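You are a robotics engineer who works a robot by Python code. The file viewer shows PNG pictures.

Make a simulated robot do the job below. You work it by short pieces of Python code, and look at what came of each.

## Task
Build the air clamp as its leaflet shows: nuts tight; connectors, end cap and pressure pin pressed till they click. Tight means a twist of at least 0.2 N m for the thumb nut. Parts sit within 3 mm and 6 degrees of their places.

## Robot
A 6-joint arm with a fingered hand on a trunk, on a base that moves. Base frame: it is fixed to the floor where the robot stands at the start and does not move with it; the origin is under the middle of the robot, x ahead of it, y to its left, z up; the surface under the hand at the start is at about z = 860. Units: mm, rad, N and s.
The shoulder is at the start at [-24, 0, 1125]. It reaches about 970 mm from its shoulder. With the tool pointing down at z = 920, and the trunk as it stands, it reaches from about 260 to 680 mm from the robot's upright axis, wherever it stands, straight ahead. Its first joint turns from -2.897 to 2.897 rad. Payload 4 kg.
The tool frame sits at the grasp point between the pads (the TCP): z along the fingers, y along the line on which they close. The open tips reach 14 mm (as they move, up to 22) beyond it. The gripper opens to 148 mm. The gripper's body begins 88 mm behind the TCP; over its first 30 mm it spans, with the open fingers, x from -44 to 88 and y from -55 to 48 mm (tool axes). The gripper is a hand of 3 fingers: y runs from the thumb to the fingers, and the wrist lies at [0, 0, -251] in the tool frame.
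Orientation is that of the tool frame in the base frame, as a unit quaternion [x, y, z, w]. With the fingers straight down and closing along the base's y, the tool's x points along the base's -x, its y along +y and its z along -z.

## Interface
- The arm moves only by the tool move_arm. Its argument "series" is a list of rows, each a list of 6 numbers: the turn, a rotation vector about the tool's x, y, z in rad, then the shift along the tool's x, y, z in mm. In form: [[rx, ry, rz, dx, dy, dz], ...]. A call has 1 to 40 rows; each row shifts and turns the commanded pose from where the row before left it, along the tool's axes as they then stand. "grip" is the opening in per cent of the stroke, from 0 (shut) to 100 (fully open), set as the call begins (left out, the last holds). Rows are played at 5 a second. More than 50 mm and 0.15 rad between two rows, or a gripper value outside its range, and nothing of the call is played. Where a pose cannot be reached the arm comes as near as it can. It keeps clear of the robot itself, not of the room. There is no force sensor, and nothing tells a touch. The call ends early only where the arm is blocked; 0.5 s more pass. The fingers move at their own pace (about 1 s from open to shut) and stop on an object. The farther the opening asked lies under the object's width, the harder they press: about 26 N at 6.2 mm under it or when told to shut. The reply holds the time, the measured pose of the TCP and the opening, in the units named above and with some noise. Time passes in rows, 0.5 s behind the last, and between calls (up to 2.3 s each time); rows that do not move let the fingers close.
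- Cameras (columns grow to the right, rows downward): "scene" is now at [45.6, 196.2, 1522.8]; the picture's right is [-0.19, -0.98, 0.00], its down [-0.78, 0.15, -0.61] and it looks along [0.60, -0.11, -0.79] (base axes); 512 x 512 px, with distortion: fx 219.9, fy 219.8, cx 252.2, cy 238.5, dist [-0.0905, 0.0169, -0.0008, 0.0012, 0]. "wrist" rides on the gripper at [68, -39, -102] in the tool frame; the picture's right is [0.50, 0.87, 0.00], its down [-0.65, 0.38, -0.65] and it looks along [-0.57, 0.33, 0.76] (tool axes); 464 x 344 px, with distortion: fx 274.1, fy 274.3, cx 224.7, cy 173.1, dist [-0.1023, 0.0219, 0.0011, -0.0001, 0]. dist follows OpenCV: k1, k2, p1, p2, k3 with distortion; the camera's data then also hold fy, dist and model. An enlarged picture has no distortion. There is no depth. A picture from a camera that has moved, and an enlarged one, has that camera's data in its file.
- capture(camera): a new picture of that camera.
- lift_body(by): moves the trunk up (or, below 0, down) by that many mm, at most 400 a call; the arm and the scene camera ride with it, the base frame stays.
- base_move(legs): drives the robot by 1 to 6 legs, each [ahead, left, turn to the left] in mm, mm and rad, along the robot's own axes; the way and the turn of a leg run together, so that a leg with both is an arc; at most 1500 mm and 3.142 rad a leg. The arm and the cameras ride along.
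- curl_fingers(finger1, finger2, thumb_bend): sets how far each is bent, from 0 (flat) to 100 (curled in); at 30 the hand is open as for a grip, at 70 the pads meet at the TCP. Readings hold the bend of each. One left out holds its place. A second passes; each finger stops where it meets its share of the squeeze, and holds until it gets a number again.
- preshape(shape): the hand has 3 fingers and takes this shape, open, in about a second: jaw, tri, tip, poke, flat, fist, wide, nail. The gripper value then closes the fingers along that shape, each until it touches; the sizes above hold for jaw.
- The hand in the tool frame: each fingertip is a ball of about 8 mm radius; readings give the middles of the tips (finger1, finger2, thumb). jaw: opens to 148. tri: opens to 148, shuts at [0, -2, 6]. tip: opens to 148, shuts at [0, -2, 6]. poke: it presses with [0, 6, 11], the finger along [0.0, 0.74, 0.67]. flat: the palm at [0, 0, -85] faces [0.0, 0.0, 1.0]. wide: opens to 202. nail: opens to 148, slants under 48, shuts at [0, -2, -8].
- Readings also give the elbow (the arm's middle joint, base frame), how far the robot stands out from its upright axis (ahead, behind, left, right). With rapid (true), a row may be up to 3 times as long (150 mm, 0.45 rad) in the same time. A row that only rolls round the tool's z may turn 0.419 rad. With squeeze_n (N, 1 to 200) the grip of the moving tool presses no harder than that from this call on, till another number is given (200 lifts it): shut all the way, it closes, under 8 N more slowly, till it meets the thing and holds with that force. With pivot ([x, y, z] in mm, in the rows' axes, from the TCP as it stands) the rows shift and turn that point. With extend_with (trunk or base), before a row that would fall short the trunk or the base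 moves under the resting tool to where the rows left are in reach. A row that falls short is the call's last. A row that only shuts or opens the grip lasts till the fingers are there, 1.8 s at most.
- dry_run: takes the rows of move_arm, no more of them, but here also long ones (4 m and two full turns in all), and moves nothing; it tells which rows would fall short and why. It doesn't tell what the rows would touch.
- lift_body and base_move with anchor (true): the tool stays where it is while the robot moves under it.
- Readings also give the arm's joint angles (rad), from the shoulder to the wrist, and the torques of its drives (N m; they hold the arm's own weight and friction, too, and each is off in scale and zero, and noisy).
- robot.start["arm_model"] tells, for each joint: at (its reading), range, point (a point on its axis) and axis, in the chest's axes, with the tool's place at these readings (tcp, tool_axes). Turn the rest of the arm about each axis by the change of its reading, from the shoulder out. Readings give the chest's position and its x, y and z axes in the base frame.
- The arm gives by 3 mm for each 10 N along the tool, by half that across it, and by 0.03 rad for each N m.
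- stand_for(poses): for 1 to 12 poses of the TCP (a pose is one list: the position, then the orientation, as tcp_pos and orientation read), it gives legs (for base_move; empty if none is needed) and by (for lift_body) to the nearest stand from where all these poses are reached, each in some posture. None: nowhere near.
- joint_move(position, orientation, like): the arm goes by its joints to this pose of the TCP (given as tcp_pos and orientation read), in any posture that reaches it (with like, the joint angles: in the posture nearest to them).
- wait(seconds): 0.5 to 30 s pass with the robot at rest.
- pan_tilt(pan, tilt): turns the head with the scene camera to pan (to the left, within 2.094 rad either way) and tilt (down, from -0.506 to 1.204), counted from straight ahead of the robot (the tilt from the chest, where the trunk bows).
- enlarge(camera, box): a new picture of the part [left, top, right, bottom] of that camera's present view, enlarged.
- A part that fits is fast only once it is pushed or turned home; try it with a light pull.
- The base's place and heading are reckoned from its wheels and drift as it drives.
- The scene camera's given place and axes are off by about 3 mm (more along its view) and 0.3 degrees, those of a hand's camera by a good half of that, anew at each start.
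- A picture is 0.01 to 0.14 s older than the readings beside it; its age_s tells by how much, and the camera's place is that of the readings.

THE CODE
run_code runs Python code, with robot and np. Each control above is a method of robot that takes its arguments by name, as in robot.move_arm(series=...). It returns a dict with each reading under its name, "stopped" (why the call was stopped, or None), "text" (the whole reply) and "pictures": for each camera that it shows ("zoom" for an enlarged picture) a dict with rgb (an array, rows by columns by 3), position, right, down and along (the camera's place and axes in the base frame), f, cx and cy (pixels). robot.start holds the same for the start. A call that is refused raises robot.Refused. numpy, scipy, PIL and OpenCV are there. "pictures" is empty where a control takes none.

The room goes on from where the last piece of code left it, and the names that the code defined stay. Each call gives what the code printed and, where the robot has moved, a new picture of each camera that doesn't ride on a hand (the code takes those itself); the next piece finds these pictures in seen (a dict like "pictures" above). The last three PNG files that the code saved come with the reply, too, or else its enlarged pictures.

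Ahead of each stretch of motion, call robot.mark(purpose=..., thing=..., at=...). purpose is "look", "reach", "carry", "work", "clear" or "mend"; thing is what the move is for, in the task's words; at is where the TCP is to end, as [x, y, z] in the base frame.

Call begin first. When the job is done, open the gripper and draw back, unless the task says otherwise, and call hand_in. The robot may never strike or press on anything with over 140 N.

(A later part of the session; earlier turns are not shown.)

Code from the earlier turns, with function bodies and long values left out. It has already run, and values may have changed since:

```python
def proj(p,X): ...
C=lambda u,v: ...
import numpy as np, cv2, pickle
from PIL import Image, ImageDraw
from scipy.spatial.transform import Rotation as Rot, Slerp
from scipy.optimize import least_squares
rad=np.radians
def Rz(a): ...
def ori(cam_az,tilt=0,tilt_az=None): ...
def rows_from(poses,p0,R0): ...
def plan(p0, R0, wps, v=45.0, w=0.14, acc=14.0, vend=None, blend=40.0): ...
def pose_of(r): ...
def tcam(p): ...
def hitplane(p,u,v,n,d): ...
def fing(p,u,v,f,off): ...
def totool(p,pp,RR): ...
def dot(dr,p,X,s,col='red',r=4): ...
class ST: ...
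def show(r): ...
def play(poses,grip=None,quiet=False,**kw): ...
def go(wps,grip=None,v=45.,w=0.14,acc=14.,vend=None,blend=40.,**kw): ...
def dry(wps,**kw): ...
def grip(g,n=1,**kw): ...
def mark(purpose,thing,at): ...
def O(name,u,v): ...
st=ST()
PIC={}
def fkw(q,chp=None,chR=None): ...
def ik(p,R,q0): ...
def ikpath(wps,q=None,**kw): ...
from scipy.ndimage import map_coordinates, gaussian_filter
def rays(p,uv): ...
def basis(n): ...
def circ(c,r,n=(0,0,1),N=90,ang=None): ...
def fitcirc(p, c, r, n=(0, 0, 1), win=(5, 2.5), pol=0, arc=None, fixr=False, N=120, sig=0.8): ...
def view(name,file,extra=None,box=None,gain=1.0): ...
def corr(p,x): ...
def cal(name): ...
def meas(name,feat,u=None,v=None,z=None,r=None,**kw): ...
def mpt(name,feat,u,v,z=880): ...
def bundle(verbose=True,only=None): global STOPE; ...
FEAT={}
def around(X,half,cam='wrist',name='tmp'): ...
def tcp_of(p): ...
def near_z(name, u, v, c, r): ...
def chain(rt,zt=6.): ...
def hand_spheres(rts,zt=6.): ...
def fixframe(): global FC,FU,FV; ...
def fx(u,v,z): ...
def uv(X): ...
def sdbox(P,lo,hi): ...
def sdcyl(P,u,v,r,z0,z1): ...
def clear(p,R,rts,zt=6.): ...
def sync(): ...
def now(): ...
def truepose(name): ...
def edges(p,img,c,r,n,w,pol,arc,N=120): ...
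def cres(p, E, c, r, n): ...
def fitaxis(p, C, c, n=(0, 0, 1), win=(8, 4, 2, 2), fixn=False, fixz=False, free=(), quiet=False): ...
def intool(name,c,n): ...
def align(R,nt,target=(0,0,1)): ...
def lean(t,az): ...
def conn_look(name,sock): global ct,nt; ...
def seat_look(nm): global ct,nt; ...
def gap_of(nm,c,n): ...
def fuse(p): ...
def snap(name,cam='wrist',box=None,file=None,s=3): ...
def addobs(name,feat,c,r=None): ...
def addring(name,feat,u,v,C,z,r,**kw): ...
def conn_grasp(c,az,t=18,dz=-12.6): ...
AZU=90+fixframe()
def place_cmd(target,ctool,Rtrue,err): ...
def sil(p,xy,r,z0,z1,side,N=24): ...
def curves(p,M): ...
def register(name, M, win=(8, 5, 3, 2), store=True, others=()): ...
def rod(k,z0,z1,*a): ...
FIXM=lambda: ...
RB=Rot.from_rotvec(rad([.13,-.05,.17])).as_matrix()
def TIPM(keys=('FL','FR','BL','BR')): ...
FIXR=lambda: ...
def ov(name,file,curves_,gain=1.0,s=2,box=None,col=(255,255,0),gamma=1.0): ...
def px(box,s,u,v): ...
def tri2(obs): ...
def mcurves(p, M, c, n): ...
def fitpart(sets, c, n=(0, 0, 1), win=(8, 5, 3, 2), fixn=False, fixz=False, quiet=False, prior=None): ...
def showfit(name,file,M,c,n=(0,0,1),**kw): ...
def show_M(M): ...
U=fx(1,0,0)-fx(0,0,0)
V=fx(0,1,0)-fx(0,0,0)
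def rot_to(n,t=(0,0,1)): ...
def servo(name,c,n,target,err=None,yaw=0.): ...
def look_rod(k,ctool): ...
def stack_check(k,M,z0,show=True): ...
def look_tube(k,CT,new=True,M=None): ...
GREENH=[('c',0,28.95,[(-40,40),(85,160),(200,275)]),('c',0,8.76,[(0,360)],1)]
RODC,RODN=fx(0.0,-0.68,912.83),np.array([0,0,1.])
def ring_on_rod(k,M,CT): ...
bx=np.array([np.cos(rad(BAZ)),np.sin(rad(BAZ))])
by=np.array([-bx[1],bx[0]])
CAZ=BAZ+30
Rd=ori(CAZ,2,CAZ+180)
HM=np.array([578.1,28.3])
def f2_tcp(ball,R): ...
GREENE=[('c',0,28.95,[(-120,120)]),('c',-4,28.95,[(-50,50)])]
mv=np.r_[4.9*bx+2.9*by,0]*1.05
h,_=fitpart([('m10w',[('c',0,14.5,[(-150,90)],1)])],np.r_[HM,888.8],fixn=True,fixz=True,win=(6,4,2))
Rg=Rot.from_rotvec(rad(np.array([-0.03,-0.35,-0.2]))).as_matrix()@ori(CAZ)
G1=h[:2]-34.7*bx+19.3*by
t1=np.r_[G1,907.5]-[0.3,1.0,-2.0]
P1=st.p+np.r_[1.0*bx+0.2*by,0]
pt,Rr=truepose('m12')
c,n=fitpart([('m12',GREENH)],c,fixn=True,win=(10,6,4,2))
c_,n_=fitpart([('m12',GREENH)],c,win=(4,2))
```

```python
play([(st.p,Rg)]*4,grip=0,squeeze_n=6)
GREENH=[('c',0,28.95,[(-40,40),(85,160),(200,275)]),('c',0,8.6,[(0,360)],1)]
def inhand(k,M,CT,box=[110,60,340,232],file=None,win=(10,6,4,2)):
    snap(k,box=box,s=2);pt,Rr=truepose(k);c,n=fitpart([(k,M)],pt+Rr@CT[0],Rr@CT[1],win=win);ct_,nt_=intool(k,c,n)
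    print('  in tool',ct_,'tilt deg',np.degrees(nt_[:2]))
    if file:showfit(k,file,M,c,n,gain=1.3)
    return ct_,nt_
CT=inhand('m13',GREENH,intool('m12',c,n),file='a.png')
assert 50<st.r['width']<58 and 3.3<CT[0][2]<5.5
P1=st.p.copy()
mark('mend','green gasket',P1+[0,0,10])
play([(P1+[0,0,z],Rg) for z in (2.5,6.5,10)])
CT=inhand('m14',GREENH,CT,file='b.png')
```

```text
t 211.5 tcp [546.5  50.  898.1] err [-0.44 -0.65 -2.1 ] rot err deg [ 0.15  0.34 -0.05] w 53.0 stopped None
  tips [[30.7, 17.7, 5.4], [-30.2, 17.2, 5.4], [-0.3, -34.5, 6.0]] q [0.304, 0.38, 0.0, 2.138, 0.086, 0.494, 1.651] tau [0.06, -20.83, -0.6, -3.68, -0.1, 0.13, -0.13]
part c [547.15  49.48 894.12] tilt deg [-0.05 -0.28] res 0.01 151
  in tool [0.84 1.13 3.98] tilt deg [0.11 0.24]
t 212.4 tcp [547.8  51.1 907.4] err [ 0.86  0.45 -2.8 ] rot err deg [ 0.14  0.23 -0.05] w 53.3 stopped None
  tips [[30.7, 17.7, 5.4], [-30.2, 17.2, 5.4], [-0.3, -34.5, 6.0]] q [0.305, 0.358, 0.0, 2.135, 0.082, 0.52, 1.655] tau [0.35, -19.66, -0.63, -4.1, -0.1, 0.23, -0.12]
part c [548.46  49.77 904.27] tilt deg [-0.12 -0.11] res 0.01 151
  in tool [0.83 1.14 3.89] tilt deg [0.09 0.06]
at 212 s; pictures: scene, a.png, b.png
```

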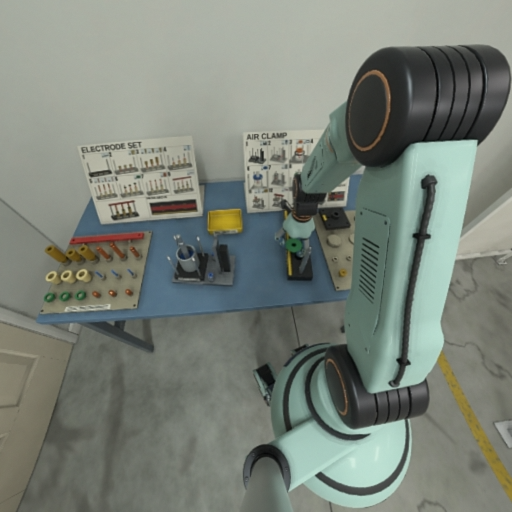

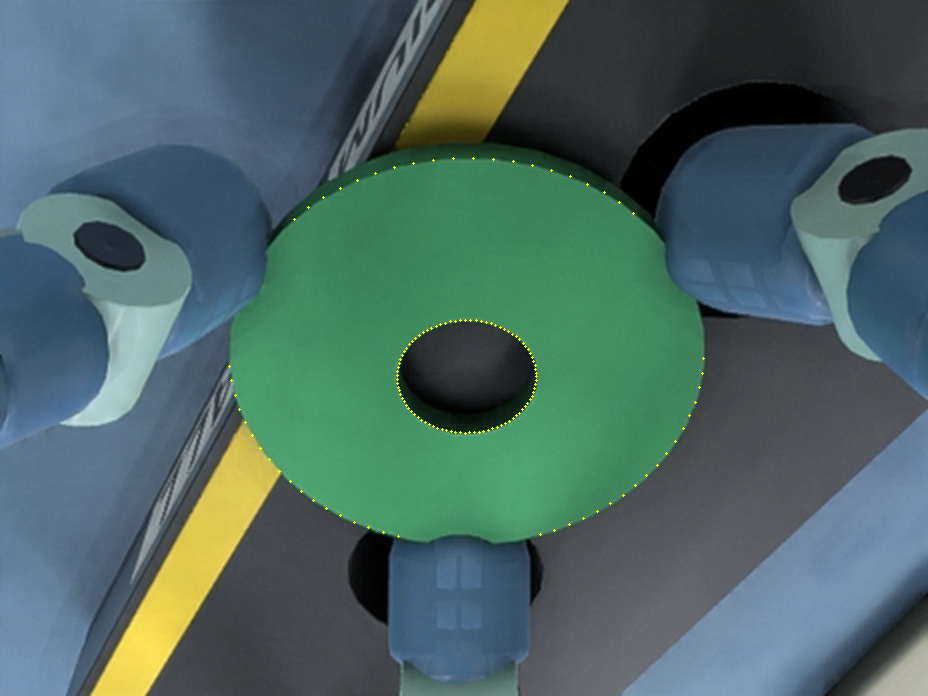

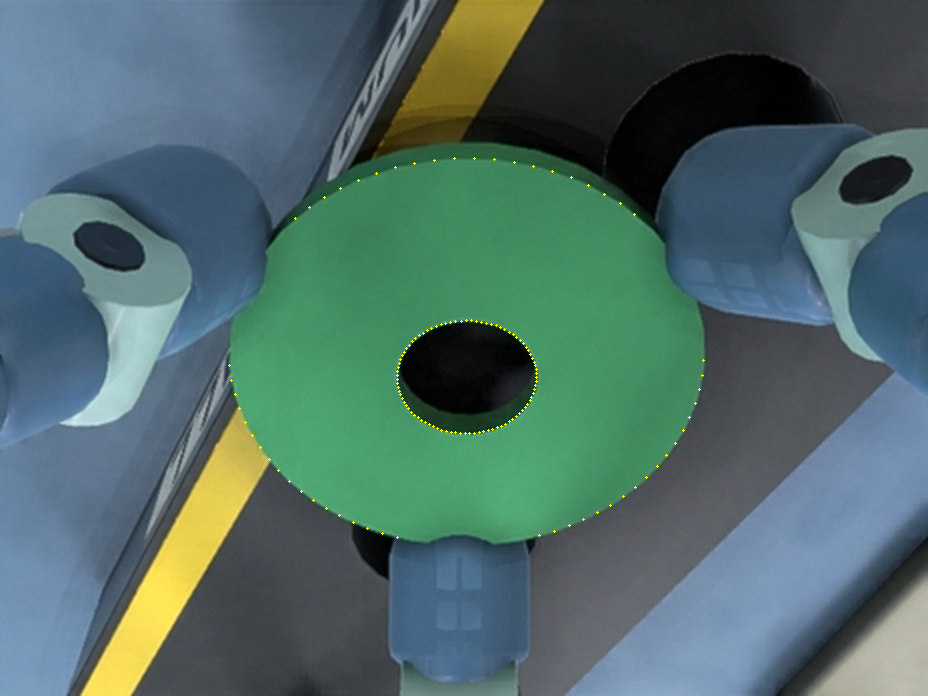

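```python
r=robot.wait(seconds=2);print(r['width'],r['fingertips'])
CT2=inhand('m15',GREENH,CT,file='b.png')
a=PIC['m14']['rgb'].astype(float);b=PIC['m15']['rgb'].astype(float)
d=np.abs(gaussian_filter(a,(1,1,0))-gaussian_filter(b,(1,1,0))).sum(2)
Image.fromarray(np.clip(d*6,0,255).astype(np.uint8)).resize((928,696)).save('a.png')
```

```text
52.9 [[30.7, 17.7, 5.4], [-30.2, 17.2, 5.4], [-0.3, -34.5, 6.0]]
part c [548.14  49.66 904.04] tilt deg [-0.44 -0.34] res 0.01 151
  in tool [0.52 1.28 3.98] tilt deg [-0.23  0.34]
at 214 s; pictures: scene, b.png, a.png
```

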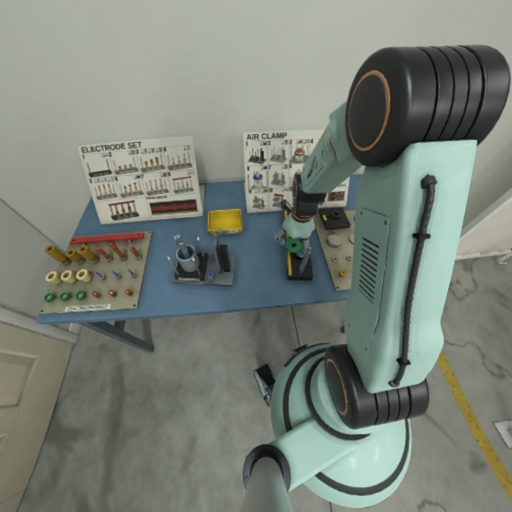

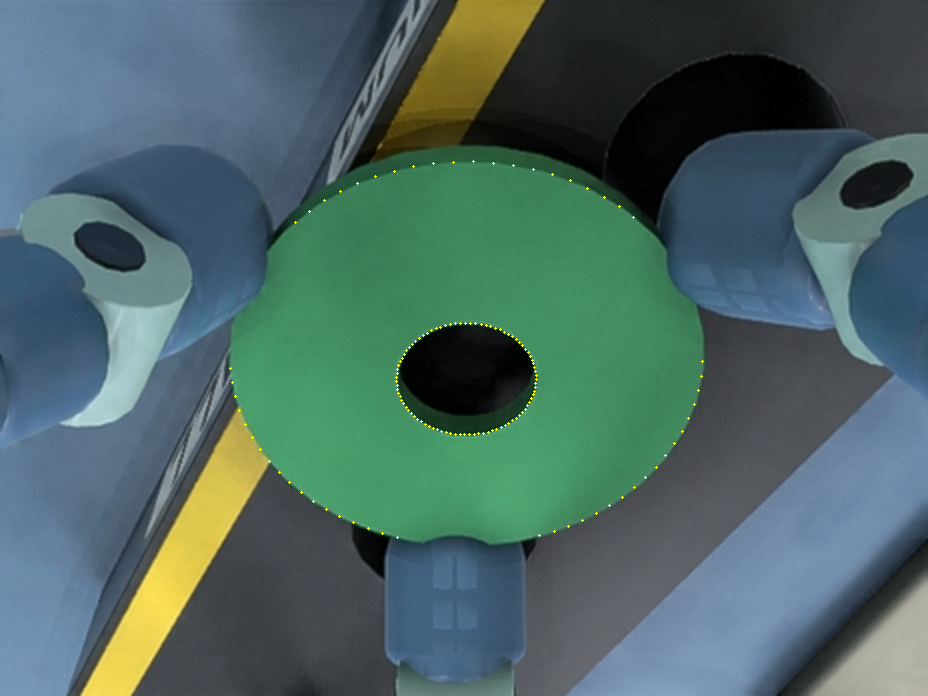

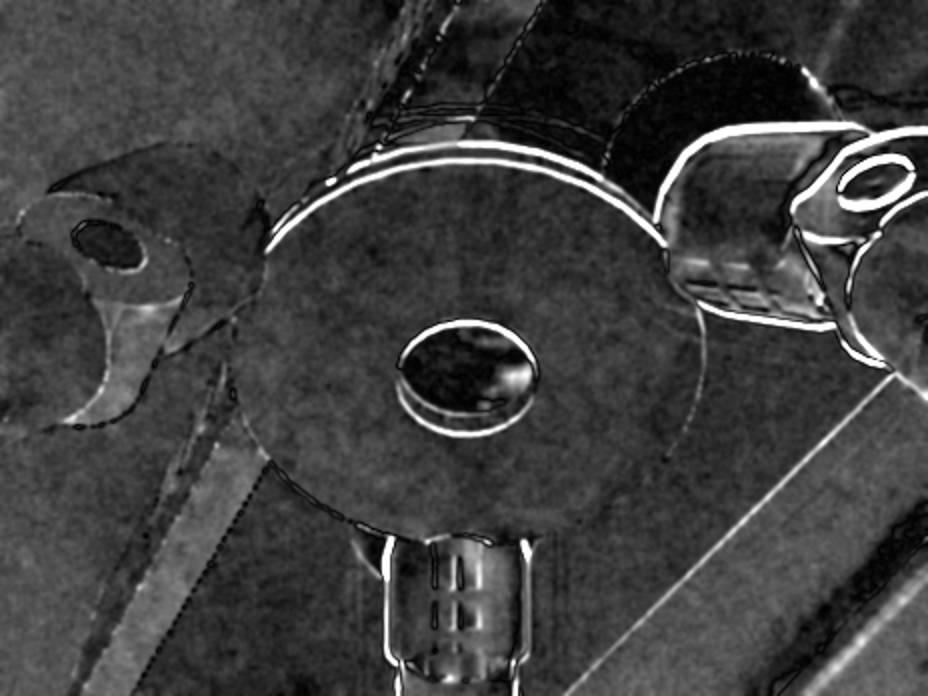

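```python
CT=CT2
Rf0=ori(AZU,1.0,AZU+180);Rf=RB@Rf0
tgt=np.r_[fx(0.0,-0.68,0)[:2],1068]-Rf0@CT[0]-[-0.2,-0.3,-2.4]
mark('carry','green gasket',tgt)
P0=st.p.copy()
go([(P0+[2,10,50],Rg),(np.r_[555,160,1075],ori(48)),(np.r_[tgt[:2]+[8,-30],1092],Rf),(tgt+[0,0,10],Rf),(tgt,Rf)],v=32,acc=9,vend=6,blend=30)
CT=inhand('g4',GREENH,CT,file='a.png')
snap('g4f',box=[100,10,360,205],file='b.png',s=2)
```

```text
t 218.3 tcp [ 499.5  399.6 1073.3] err [ 0.88  1.95 -1.08] rot err deg [-0.2   0.12 -0.23] w 53.0 stopped None
  tips [[30.7, 17.7, 5.4], [-29.2, 18.8, 4.8], [-0.3, -34.5, 6.0]] q [-0.463, 0.312, 0.0, 1.62, -0.054, 1.077, 1.468] tau [-0.52, -23.25, -0.32, -5.42, 0.05, 0.03, -0.15]
part c [ 501.86  399.29 1069.43] tilt deg [ 0.1  -0.85] res 0.03 148
  in tool [0.97 1.25 3.74] tilt deg [0.21 0.03]
at 218 s; pictures: scene, a.png, b.png
```

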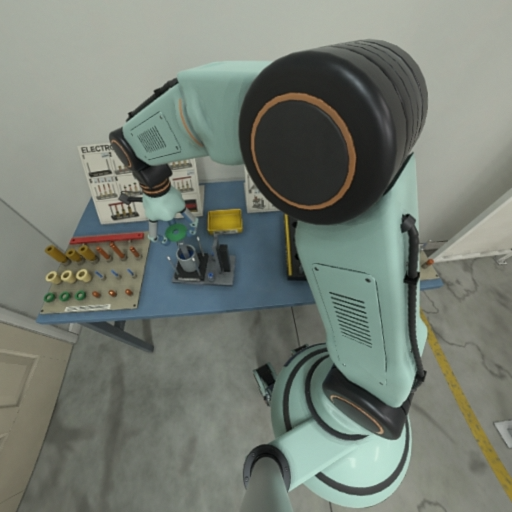

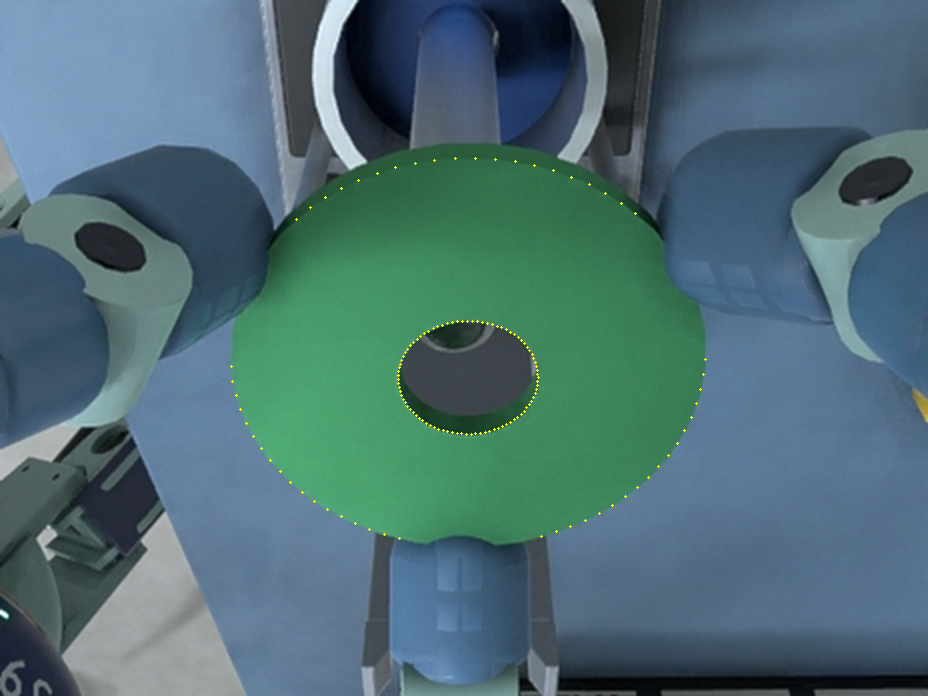

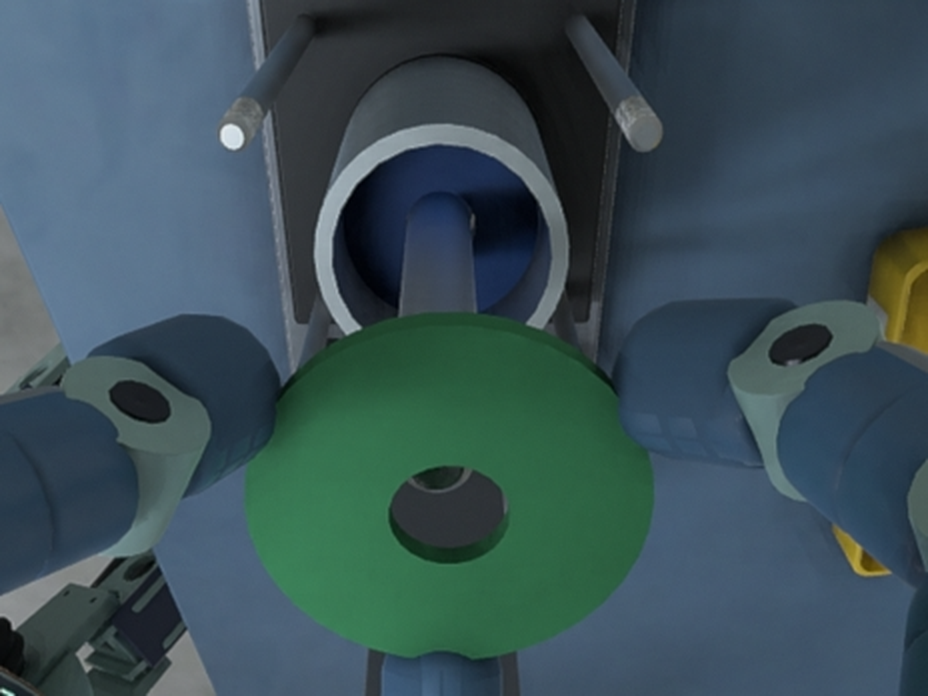

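```python
register('g4f',TIPM(('FL','BL'))+[rod('FL',900,980),rod('BL',900,980)],win=(6,4,2,2))
pt,Rr=truepose('g4');c=pt+Rr@CT[0];print('gasket',uv(c),'err',pt-st.p)
cr,nr=fitpart([('g4f',[('s',8,40,75)]),('g4',[('c',137.7,6,[(135,225)])])],RODC,RODN,win=(6,4,2,2),fixn=True,fixz=True);print('rod',uv(cr))
ct_,_=fitpart([('g4f',[('c',0,28.95,[(-120,120)],-1),('c',0,24.95,[(-120,120)],1)])],fx(0,0,967),fixn=True,win=(6,4,2));print('tube',uv(ct_))
d=(np.r_[cr[:2],0]-c)*[1,1,0]*0.85
P1=st.p+d
dz=c[2]-1034.5
mark('carry','green gasket',P1-[0,0,dz])
play([(P1+[0,0,-z],st.R) for z in (3,8,14,21,28,dz-2,dz)])
snap('g5',box=[110,60,340,232],s=2);snap('g5f',box=[100,10,360,205],s=2)
GREENR=[('c',0,28.95,[(-40,40),(85,160),(200,275)]),('c',0,8.6,[(-110,110)],1)]
c,n,cr,nr=ring_on_rod('g5',GREENR,CT)
showfit('g5','a.png',GREENR,c,n)
```

```text
reg [ 0.29 -0.14  1.13 -0.13  0.04  0.05] res 0.23 119
gasket [  -1.82    1.43 1068.48] err [ 1.88  0.89 -2.17]
part c [499.97 397.65 912.83] tilt deg [0. 0.] res 0.01 75
rod [ -0.61  -0.55 912.83]
part c [500.71 397.52 966.84] tilt deg [0. 0.] res 0.01 125
tube [ -0.57   0.21 966.84]
t 220.0 tcp [ 494.7  398.5 1036.7] err [-2.12  1.68 -3.71] rot err deg [-0.15  0.02 -0.23] w 53.0 stopped None
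  tips [[30.7, 17.7, 5.4], [-28.0, 17.2, 5.3], [-0.3, -34.5, 6.0]] q [-0.463, 0.34, 0.0, 1.686, -0.058, 0.983, 1.477] tau [-0.73, -23.28, -0.57, -5.48, -0.05, -0.01, -0.08]
reg [-0.2   0.66  1.22  0.04 -0.15 -0.13] res 0.24 125
part c [499.77 397.03 912.83] tilt deg [0. 0.] res 0.02 85
part c [ 497.11  397.48 1032.84] tilt deg [-0.01 -0.75] res 0.01 102
rod tip [   0.04   -0.67 1052.83] ring [  -0.09   -3.36 1032.84] tool (array([0.91, 1.29, 3.88]), array([ 0., -0., -1.])) err [-1.29  0.64 -3.69]
at 220 s; pictures: scene, a.png
```

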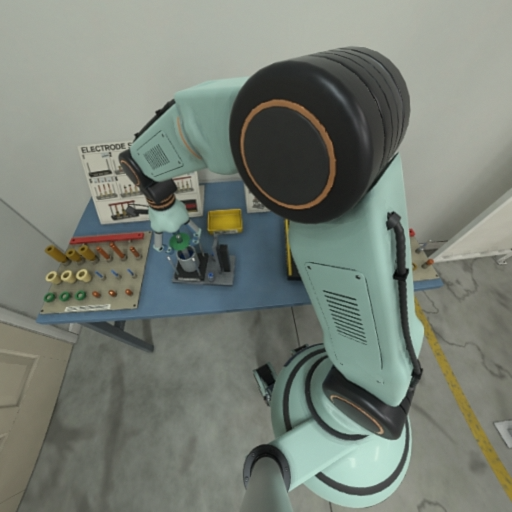

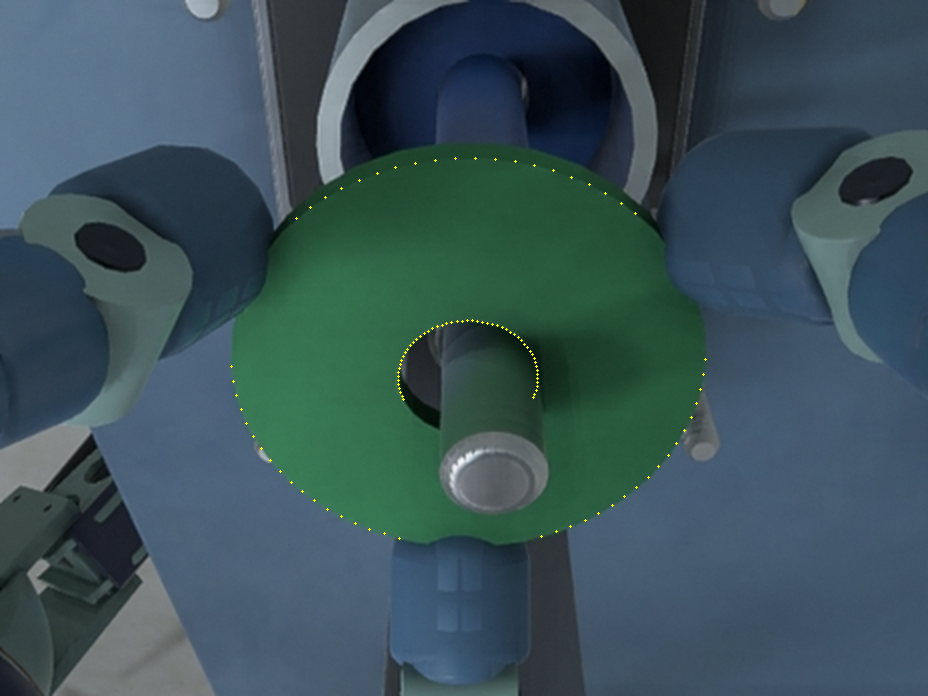

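```python
P1=st.p+2.2*V+0.1*U
mark('carry','green gasket',P1+[0,0,-1.5])
play([(P1+[0,0,-0.7],st.R),(P1+[0,0,-1.5],st.R)])
snap('g6',box=[110,60,340,232],s=2);snap('g6f',box=[100,10,360,205],s=2)
c,n,cr,nr=ring_on_rod('g6',GREENR,CT)
showfit('g6','a.png',GREENR,c,n)
```

```text
t 220.7 tcp [ 498.6  396.6 1036.1] err [-0.39  0.14 -2.81] rot err deg [-0.05  0.07 -0.23] w 53.1 stopped None
  tips [[30.7, 17.7, 5.4], [-29.9, 17.2, 6.2], [-0.3, -34.5, 6.0]] q [-0.459, 0.344, 0.0, 1.682, -0.056, 0.983, 1.47] tau [-0.24, -23.77, -0.88, -5.16, -0.08, 0.05, -0.13]
reg [-0.29 -0.19  0.61  0.02 -0.07 -0.12] res 0.24 126
part c [499.8  396.98 912.83] tilt deg [0. 0.] res 0.03 81
part c [ 499.56  396.99 1032.68] tilt deg [-0.08 -1.06] res 0.01 110
rod tip [   0.09   -0.64 1052.83] ring [   0.1    -0.87 1032.68] tool (array([0.9 , 1.23, 3.77]), array([ 0.,  0., -1.])) err [-0.97  0.48 -2.47]
at 221 s; pictures: scene, a.png
```

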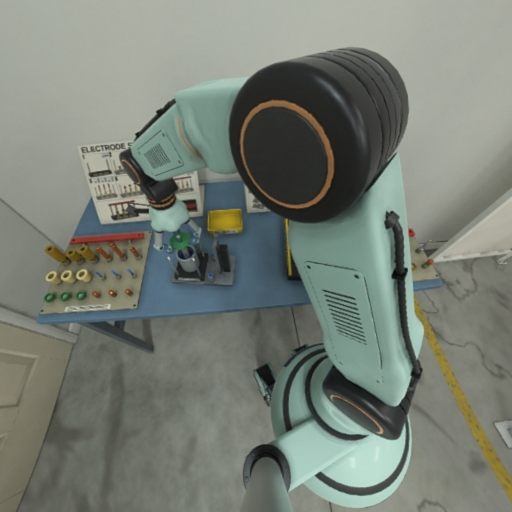

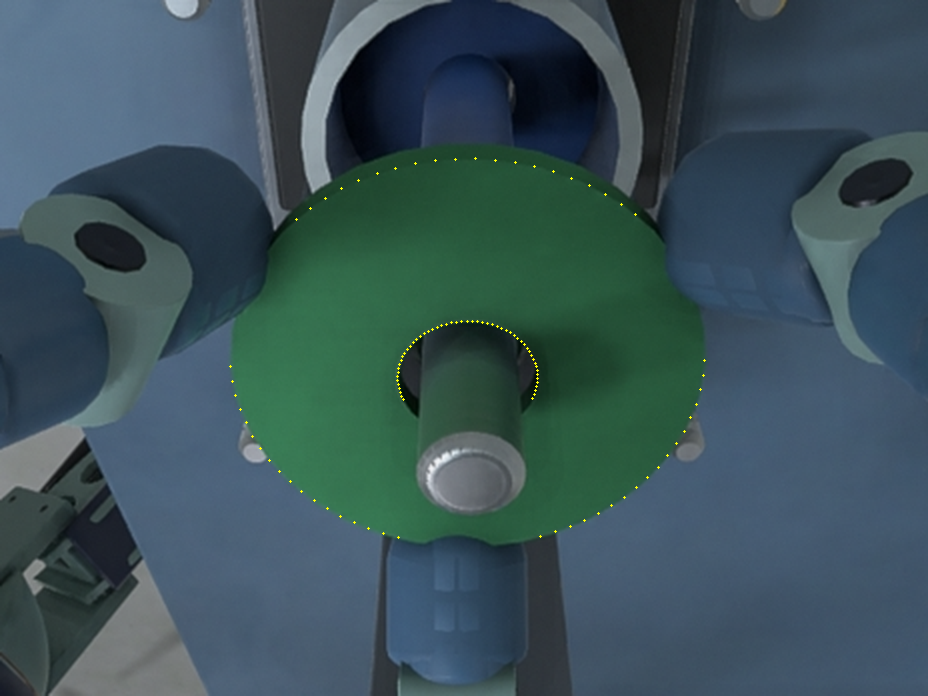

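```python
P1=st.p+0.2*V
mark('carry','green gasket',P1+[0,0,-18])
play([(P1+[0,0,-z],st.R) for z in (2,4,6,8.5,12,15.5,18)])
CT=inhand('g7',GREENR,CT,file='a.png')
print(uv(truepose('g7')[0]+truepose('g7')[1]@CT[0]))
```

```text
t 222.3 tcp [ 497.7  396.7 1018.5] err [-1.49  0.26 -2.41] rot err deg [-0.15  0.02 -0.23] w 53.1 stopped None
  tips [[30.7, 17.7, 5.4], [-29.9, 17.2, 6.2], [-0.3, -34.5, 6.0]] q [-0.454, 0.365, 0.0, 1.705, -0.058, 0.937, 1.47] tau [-0.73, -23.28, -0.64, -5.27, -0.09, 0.17, -0.13]
part c [ 500.65  398.44 1015.32] tilt deg [0.53 1.36] res 0.24 93
  in tool [2.26 0.62 3.39] tilt deg [ 2.36 -0.88]
[  -1.47    0.04 1015.32]
at 222 s; pictures: scene, a.png
```

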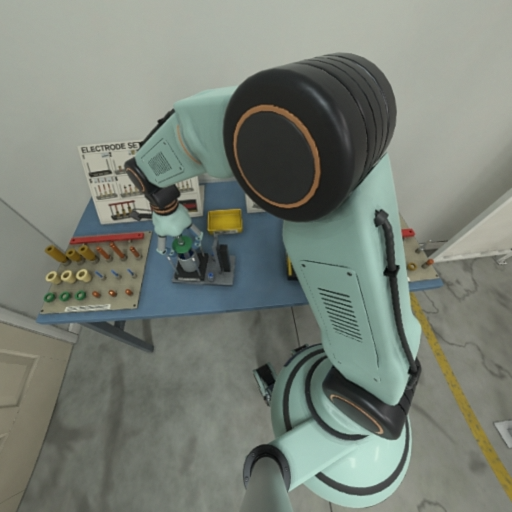

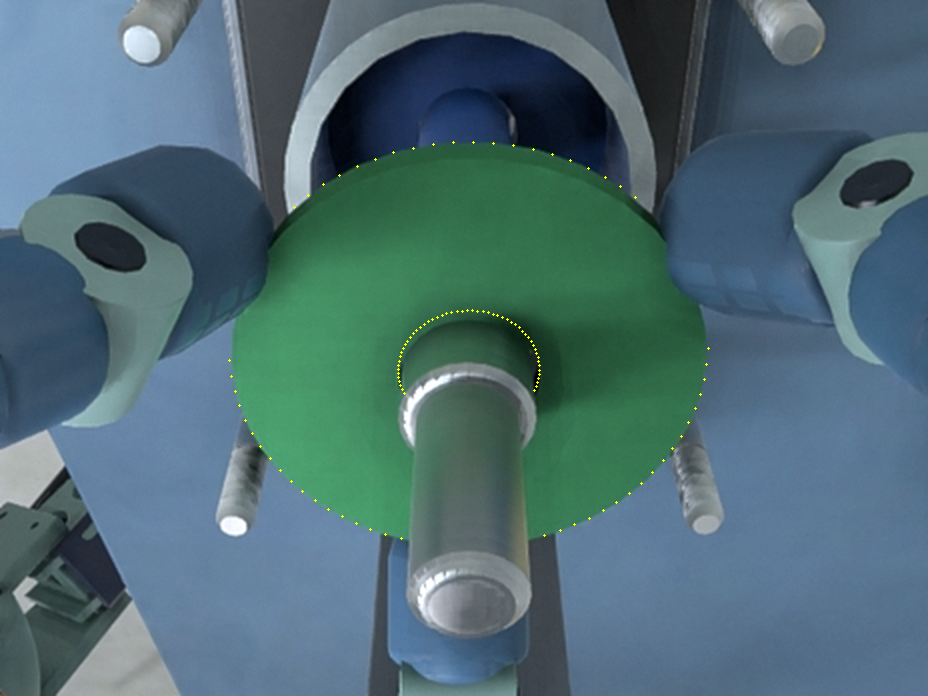

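```python
P1=st.p+0.3*V
mark('carry','green gasket',P1+[0,0,-42])
play([(P1+[0,0,-z],st.R) for z in (4,11,19,27,34,39,42)])
CT=inhand('g8',GREENR,(np.array([0.9,1.23,3.8]),np.array([0,0,-1.])),file='a.png',win=(4,3,2))
snap('g8f',box=[100,10,360,205],s=2);register('g8f',TIPM(('FL','BL'))+[rod('FL',900,980),rod('BL',900,980)],win=(6,4,2,2))
print(uv(truepose('g8')[0]+truepose('g8')[1]@CT[0]))
```

```text
t 224.0 tcp [498.9 396.9 976.4] err [-0.59  0.5  -2.51] rot err deg [-0.05  0.07 -0.23] w 52.0 stopped None
  tips [[31.5, 17.1, 6.5], [-29.4, 17.4, 5.3], [-0.3, -34.5, 6.0]] q [-0.45, 0.424, 0.0, 1.745, -0.063, 0.838, 1.473] tau [-0.71, -23.92, -0.4, -4.69, -0.01, 0.18, -0.11]
part c [500.71 397.14 973.01] tilt deg [-0.18 -0.55] res 0.04 113
  in tool [1.51 1.08 3.85] tilt deg [ 0.41 -0.33]
reg [-0.23 -0.12  0.92  0.09 -0.04 -0.04] res 0.23 131
[  0.3    0.02 972.22]
at 224 s; pictures: scene, a.png
```

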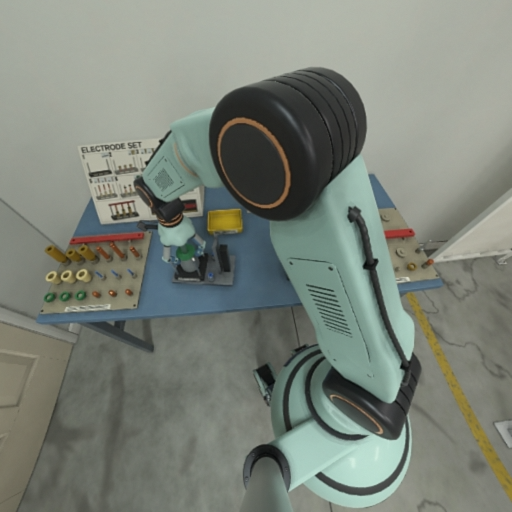

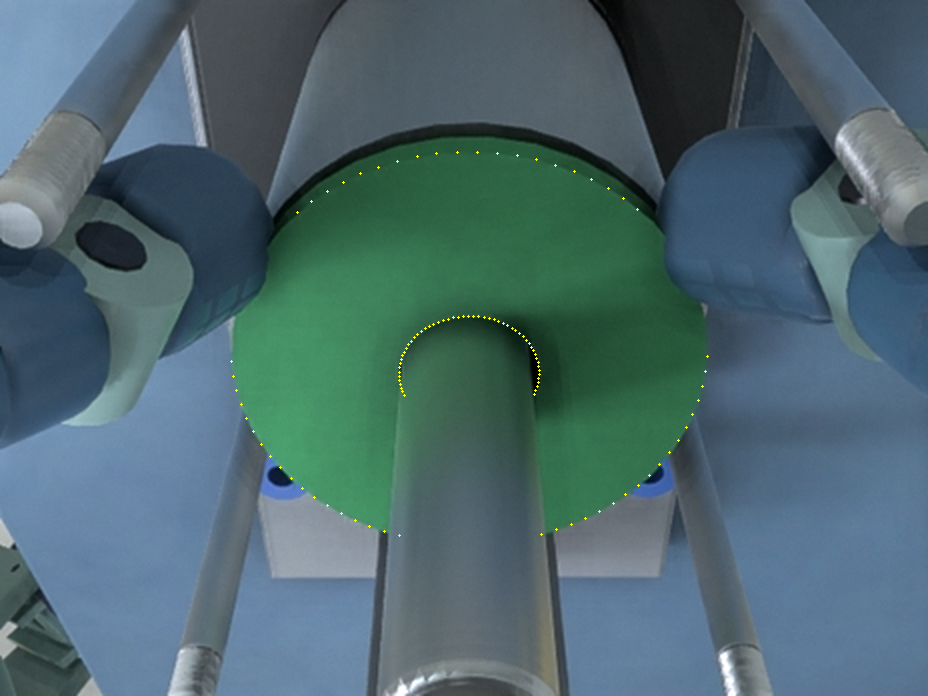

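```python
P0=st.p.copy();R0=st.R.copy()
mark('clear','green gasket',np.r_[P0[:2],1088])
play([(P0,R0)]*2+plan(P0,R0,[(np.r_[P0[:2],1088],R0)],v=30,acc=10,vend=20),grip=49,squeeze_n=20)
snap('g9',box=[100,10,360,205],file='a.png',s=2)
register('g9',TIPM()+[rod('FL',930,980),rod('BL',930,980)],win=(6,4,2,2))
M_=[('c',0,28.95,[(-150,150)]),('c',0,8.6,[(-70,70)])]
c,n=fitpart([('g9',M_)],fx(0,0,971),win=(6,4,2,2));print('gasket top',uv(c))
cr,nr=fitpart([('g9',[('s',8,65,100),('c',137.7,6,[(0,360)]),('c',109.9,8,[(-100,100)])])],RODC,RODN,win=(5,3,2,2),fixz=True);print('rod tip',uv(cr+140*nr),'bottom',uv(cr))
showfit('g9','a.png',M_,c,n,gain=1.3)
for k in ['hFL','hFR','hBR','hpin','hmid']:print(k,FEAT[k])
```

```text
t 226.5 tcp [ 499.1  395.1 1088.8] err [-0.39 -1.3   0.8 ] rot err deg [-0.05  0.07 -0.23] w 72.5 stopped None
  tips [[37.4, 22.0, 6.0], [-38.1, 22.1, 4.7], [-0.5, -43.9, 6.4]] q [-0.463, 0.288, 0.0, 1.613, -0.052, 1.107, 1.466] tau [-1.18, -21.82, -0.68, -5.81, -0.09, 0.17, -0.09]
reg [-0.24 -0.79  1.31 -0.02  0.07  0.05] res 0.23 147
part c [500.09 396.9  971.12] tilt deg [-0.57  0.11] res 0.16 104
gasket top [  0.12  -0.34 971.12]
part c [499.71 396.87 912.83] tilt deg [ 0.11 -0.06] res 0.02 164
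rod tip [   0.32   -0.43 1052.83] bottom [  0.2   -0.71 912.83]
hFL [ 631.97 -102.36  897.41    3.74]
hFR [ 636.33 -174.41  897.12    3.72]
hBR [ 708.29 -170.22  897.19    3.67]
hpin [ 668.65 -109.41  897.13    4.42]
hmid [ 670.64 -136.58  913.      8.57]
at 226 s; pictures: scene, a.png
```

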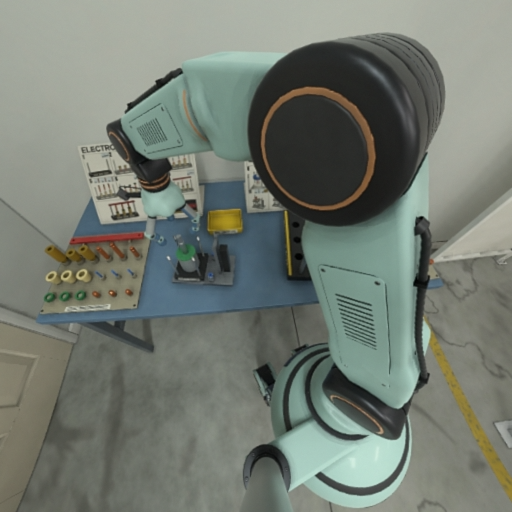

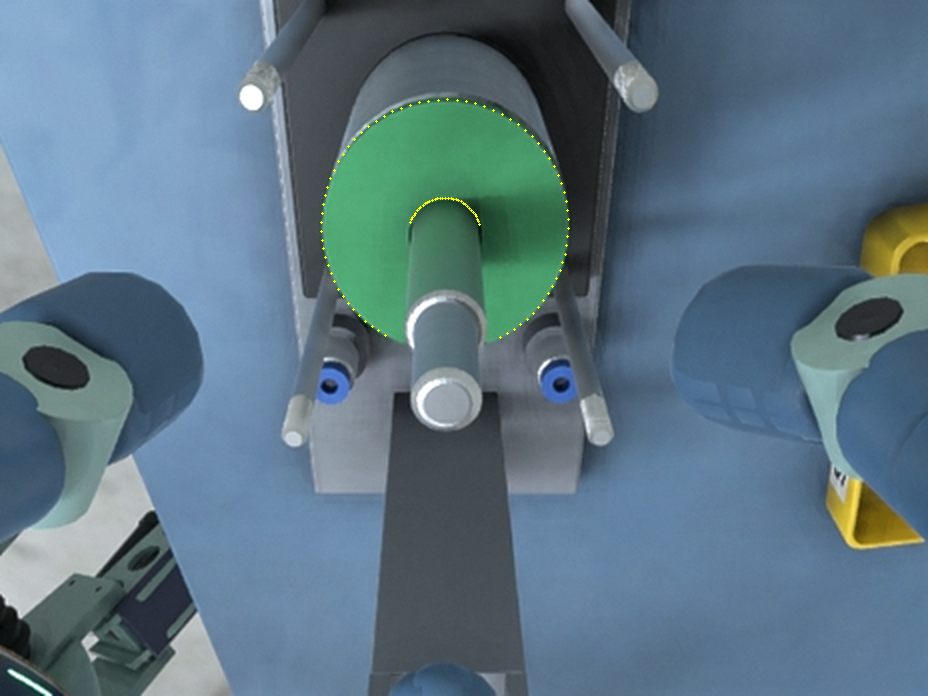

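```python
HP=np.array([670.3,-136.4]);HAZ=93.4
Rt=Rot.from_rotvec(rad(np.array([0.05,-0.25,0]))).as_matrix()@ori(HAZ)
wps=[(np.r_[590,60,1088],ori(88)),(np.r_[HP+[-8,8],1020],Rt),(np.r_[HP+[0.3,0.5],965],Rt),(np.r_[HP+[0.3,0.5],919],Rt)]
ps=plan(st.p,st.R,wps,v=48,acc=16,vend=7,blend=30)
print(min((clear(p_,R_,40)[0] for p_,R_ in ps[3:]),key=lambda x:x[1][0]))
mark('reach','head plate',np.r_[HP,914])
play(ps,grip=33)
snap('h1',box=[80,20,370,238],file='a.png',s=2)
snap('h1w',file='b.png',s=2)
```

```text
('postB', (38.4, 'f'))
t 230.4 tcp [ 670.5 -135.1  914.6] err [-0.1  0.8 -4.4] rot err deg [-0.01  0.41 -0.21] w 47.6 stopped None
  tips [[27.5, 15.4, 5.6], [-28.6, 15.4, 6.2], [0.2, -31.9, 6.4]] q [0.654, 0.649, 0.0, 1.564, 0.108, 0.827, 0.084] tau [0.96, -28.39, -0.63, -4.72, -0.04, 0.1, -0.13]
at 230 s; pictures: scene, a.png, b.png
```

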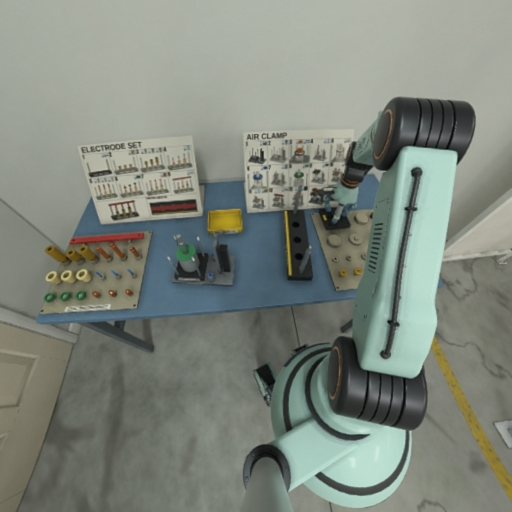

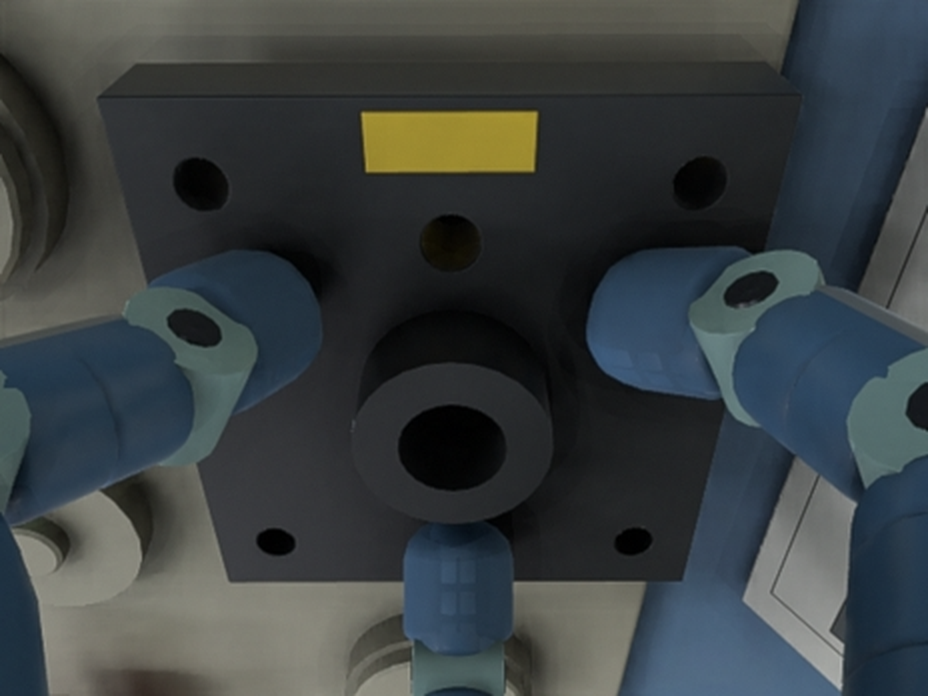

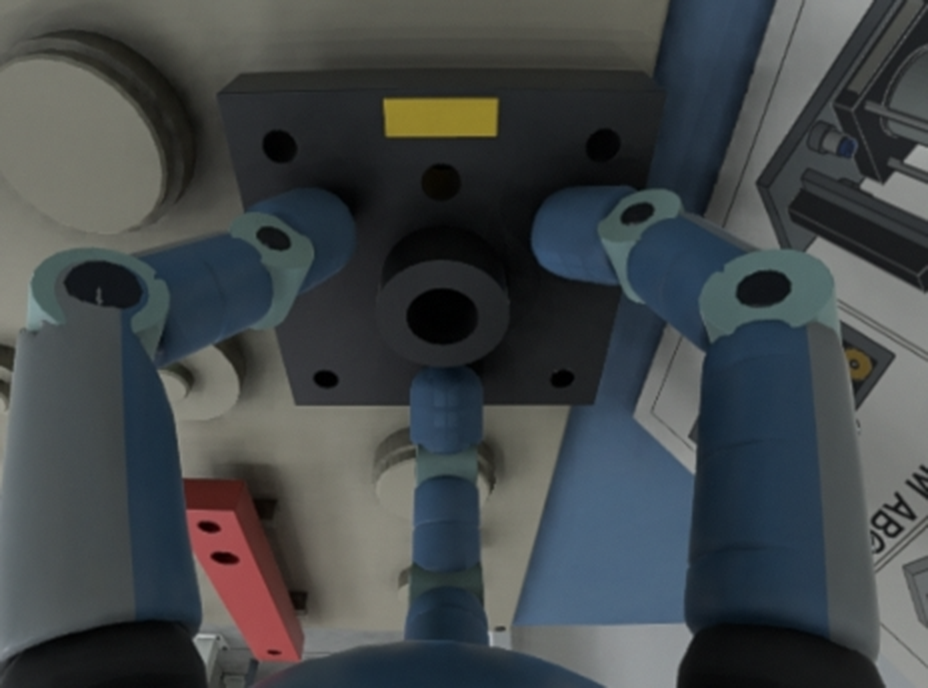

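```python
src='''
def C3(x,y,z,r,a0=0,a1=360,N=None):
    a=rad(np.linspace(a0,a1,N or max(8,int(abs(a1-a0)/360*max(16,r*3)))));return np.c_[x+r*np.cos(a),y+r*np.sin(a),np.full(len(a),float(z))]
def L3(a,b,N=24): return np.linspace(np.array(a,float),np.array(b,float),N)
def fit6(sets,c,R,win=(8,5,3,2),quiet=False,lock=(),pri=(.02,.02,.02,1,1,1)):
    # sets: list of (picture name, list of polylines in the part's axes)
    c=np.array(c,float);imgs={k:gaussian_filter(PIC[k]['rgb'].astype(float),(.8,.8,0)) for k,_ in sets};mask=np.ones(6);mask[list(lock)]=0
    for w in win:
        data=[]
        for k,M in sets:
            p=cal(k);img=imgs[k]
            for X in M:
                q=proj(p,c+X@R.T);t=np.gradient(q,axis=0);nn=np.c_[t[:,1],-t[:,0]];nn/=np.linalg.norm(nn,axis=1)[:,None]
                ok=(q[:,0]>w+1)&(q[:,1]>w+1)&(q[:,0]<img.shape[1]-w-2)&(q[:,1]<img.shape[0]-w-2)
                s=np.arange(-w-.25,w+.26,.25);S=q[:,None]+s[None,:,None]*nn[:,None];S=np.where(ok[:,None,None],S,0)
                V_=np.stack([map_coordinates(img[...,j],[S[...,1],S[...,0]],order=3,mode='nearest') for j in range(3)],-1)
                g=gaussian_filter(np.linalg.norm(V_[:,2:]-V_[:,:-2],axis=-1),(.5,1.));i=g.argmax(1);ok&=(i>0)&(i<g.shape[1]-1)&(g.max(1)>0.8)
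                data.append((p,X[ok],(q+s[1:-1][i][:,None]*nn)[ok],nn[ok]))
        def un(x): x=x*mask;return c+x[:3],Rot.from_rotvec(x[3:]).as_matrix()@R
        def f(x):
            cc,RR=un(x);return np.concatenate([((np.atleast_2d(proj(p,cc+X@RR.T))-E)*nn).sum(1) for p,X,E,nn in data if len(X)]+[x*np.array(pri)])
        sol=least_squares(f,np.zeros(6),loss='cauchy',f_scale=max(.4,w/5),x_scale=[1,1,1,.02,.02,.02]);c,R=un(sol.x)
    if not quiet:print('part c',c,'tilt deg',np.degrees(R[:2,2]),'az %.2f'%np.degrees(np.arctan2(R[1,0],R[0,0])),'res %.2f'%np.median(abs(sol.fun)),len(sol.fun))
    return c,R
def show6(name,file,M,c,R,**kw): ov(name,file,[c+X@R.T for X in M],**kw)
def tool6(name,c,R):
    p,Rt=truepose(name);return Rt.T@(c-p),Rt.T@R
def world6(name,T):
    p,Rt=truepose(name);return p+Rt@T[0],Rt@T[1]
def servo6(name,c,R,ct,Rt,err=None):
    pt,Rtr=truepose(name);dR=Rt@R.T;e=(pt-PIC[name]['cmd'][0]) if err is None else np.array(err)
    return np.array(ct)-dR@(c-pt)-e,dR@PIC[name]['cmd'][1]
'''
open('lib7.py','w').write(src);exec(src)
RFIX=Rz(rad(AZU-180))
PLATE=[C3(a,b,0,3.72) for a in (-36,36) for b in (-36,36)]+[C3(-27,0,0,4.42),C3(0,0,16,8.57),L3((-48,-46,0),(-48,46,0)),L3((48,-46,0),(48,-14,0),10),L3((48,14,0),(48,46,0),10),L3((-46,-48,0),(-24,-48,0),10),L3((-46,48,0),(-28,48,0),10),L3((25,-48,0),(46,-48,0),10),L3((25,48,0),(46,48,0),10)]
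c,R=fit6([('h1',PLATE)],np.r_[HP,897.2],Rz(rad(HAZ-180)),win=(8,5,3,2,2))
print(tool6('h1',c,R)[0],c-truepose('h1')[0])
show6('h1','a.png',PLATE+[C3(0,0,16,15),L3((-48,-46,-16),(-48,46,-16))],c,R,gain=2)
```

```text
part c [ 669.57 -136.67  896.76] tilt deg [-0.02 -0.09] az -86.70 res 0.27 195
[-1.94  0.16 17.75] [ -0.75  -1.79 -17.75]
at 230 s; pictures: a.png
```

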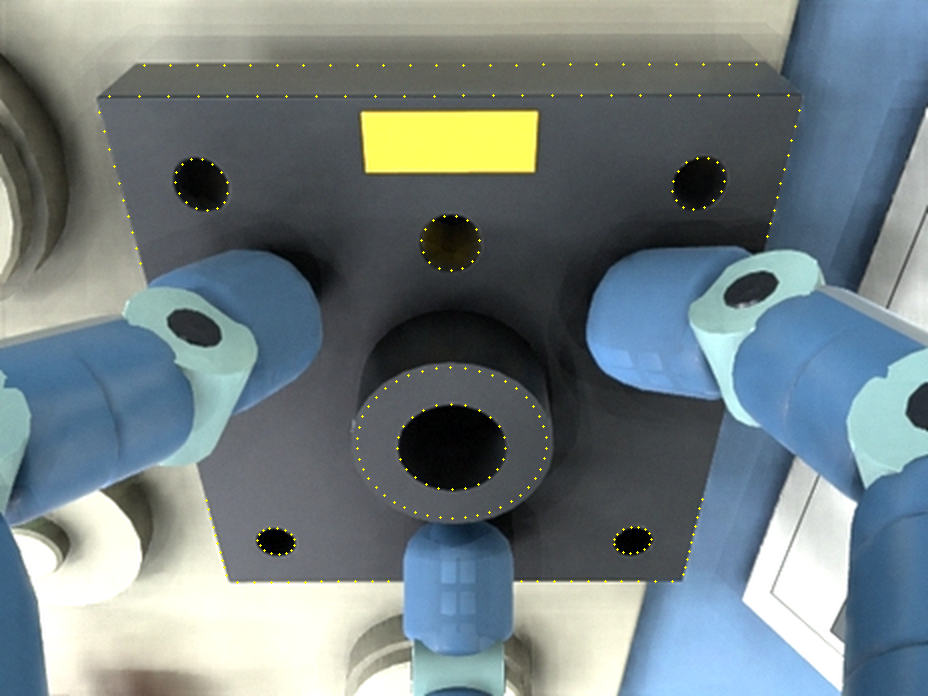

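```python
pg=st.p+[-0.6,-1.6,-1.6]
play([(pg,Rt)]*4,grip=0,squeeze_n=30)
snap('h2',box=[80,20,370,238],s=2)
c,R=fit6([('h2',PLATE)],c,R,win=(6,4,2,2));T2=tool6('h2',c,R);print(T2[0])
assert 26<st.r['width']<34
mark('carry','head plate',pg+[0,0,22])
play([(pg+[0,0,z],Rt) for z in (3,9,16,22)])
snap('h3',box=[80,20,370,238],s=2)
c,R=fit6([('h3',PLATE)],*world6('h3',T2),win=(6,4,2,2));T3=tool6('h3',c,R);print(T3[0],np.degrees(Rot.from_matrix(T3[1]@T2[1].T).as_rotvec()))
show6('h3','a.png',PLATE,c,R,gain=2)
```

```text
t 231.7 tcp [ 670.5 -135.8  913.3] err [ 0.5  1.7 -4.1] rot err deg [ 0.03 -0.1  -0.06] w 25.8 stopped None
  tips [[19.3, 10.0, 6.8], [-20.1, 12.3, 5.4], [0.3, -21.7, 6.0]] q [0.658, 0.648, 0.0, 1.569, 0.112, 0.82, 0.079] tau [1.45, -25.21, -0.41, -4.02, -0.46, 0.23, -0.12]
part c [ 669.9  -136.55  896.38] tilt deg [-0.08 -0.03] az -86.65 res 0.35 195
[-0.95 -0.   17.7 ]
Traceback (most recent call last):
  File "code162", line 5, in <module>
    assert 26<st.r['width']<34
           ^^^^^^^^^^^^^^^^^^^
AssertionError
at 232 s; pictures: scene, 466_zoom.png
```

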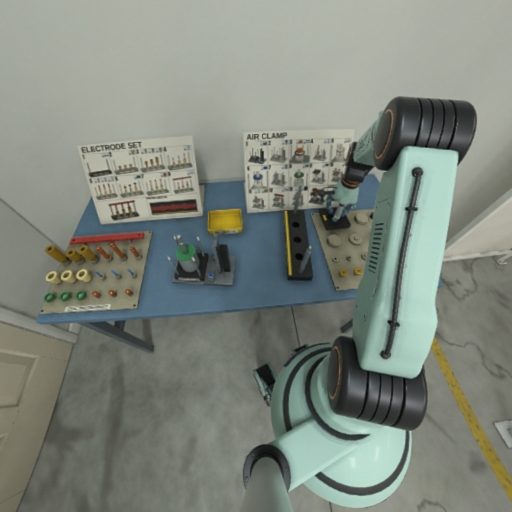

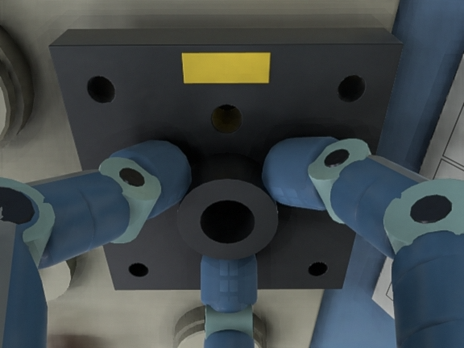

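```python
mark('carry','head plate',pg+[0,0,9])
play([(pg+[0,0,z],Rt) for z in (2.5,6,9)])
snap('h3',box=[80,20,370,238],s=2)
c,R=fit6([('h3',PLATE)],*world6('h3',T2),win=(6,4,2,2));T3=tool6('h3',c,R);print(T3[0],np.degrees(Rot.from_matrix(T3[1]@T2[1].T).as_rotvec()))
show6('h3','a.png',PLATE,c,R,gain=2)
```

```text
t 232.7 tcp [ 669.9 -137.2  922.7] err [-0.1  0.3 -3.7] rot err deg [-0.21  0.29 -0.06] w 26.2 stopped None
  tips [[17.2, 9.5, 4.9], [-18.8, 10.6, 6.2], [-0.3, -19.6, 4.5]] q [0.66, 0.637, 0.0, 1.562, 0.108, 0.841, 0.082] tau [0.78, -30.64, -0.59, -5.77, -0.11, 0.25, -0.15]
part c [ 669.94 -138.23  906.15] tilt deg [ 0.3  -0.64] az -85.13 res 0.29 195
[-1.07  0.65 16.58] [ 0.4   0.61 -1.55]
at 233 s; pictures: scene, a.png
```

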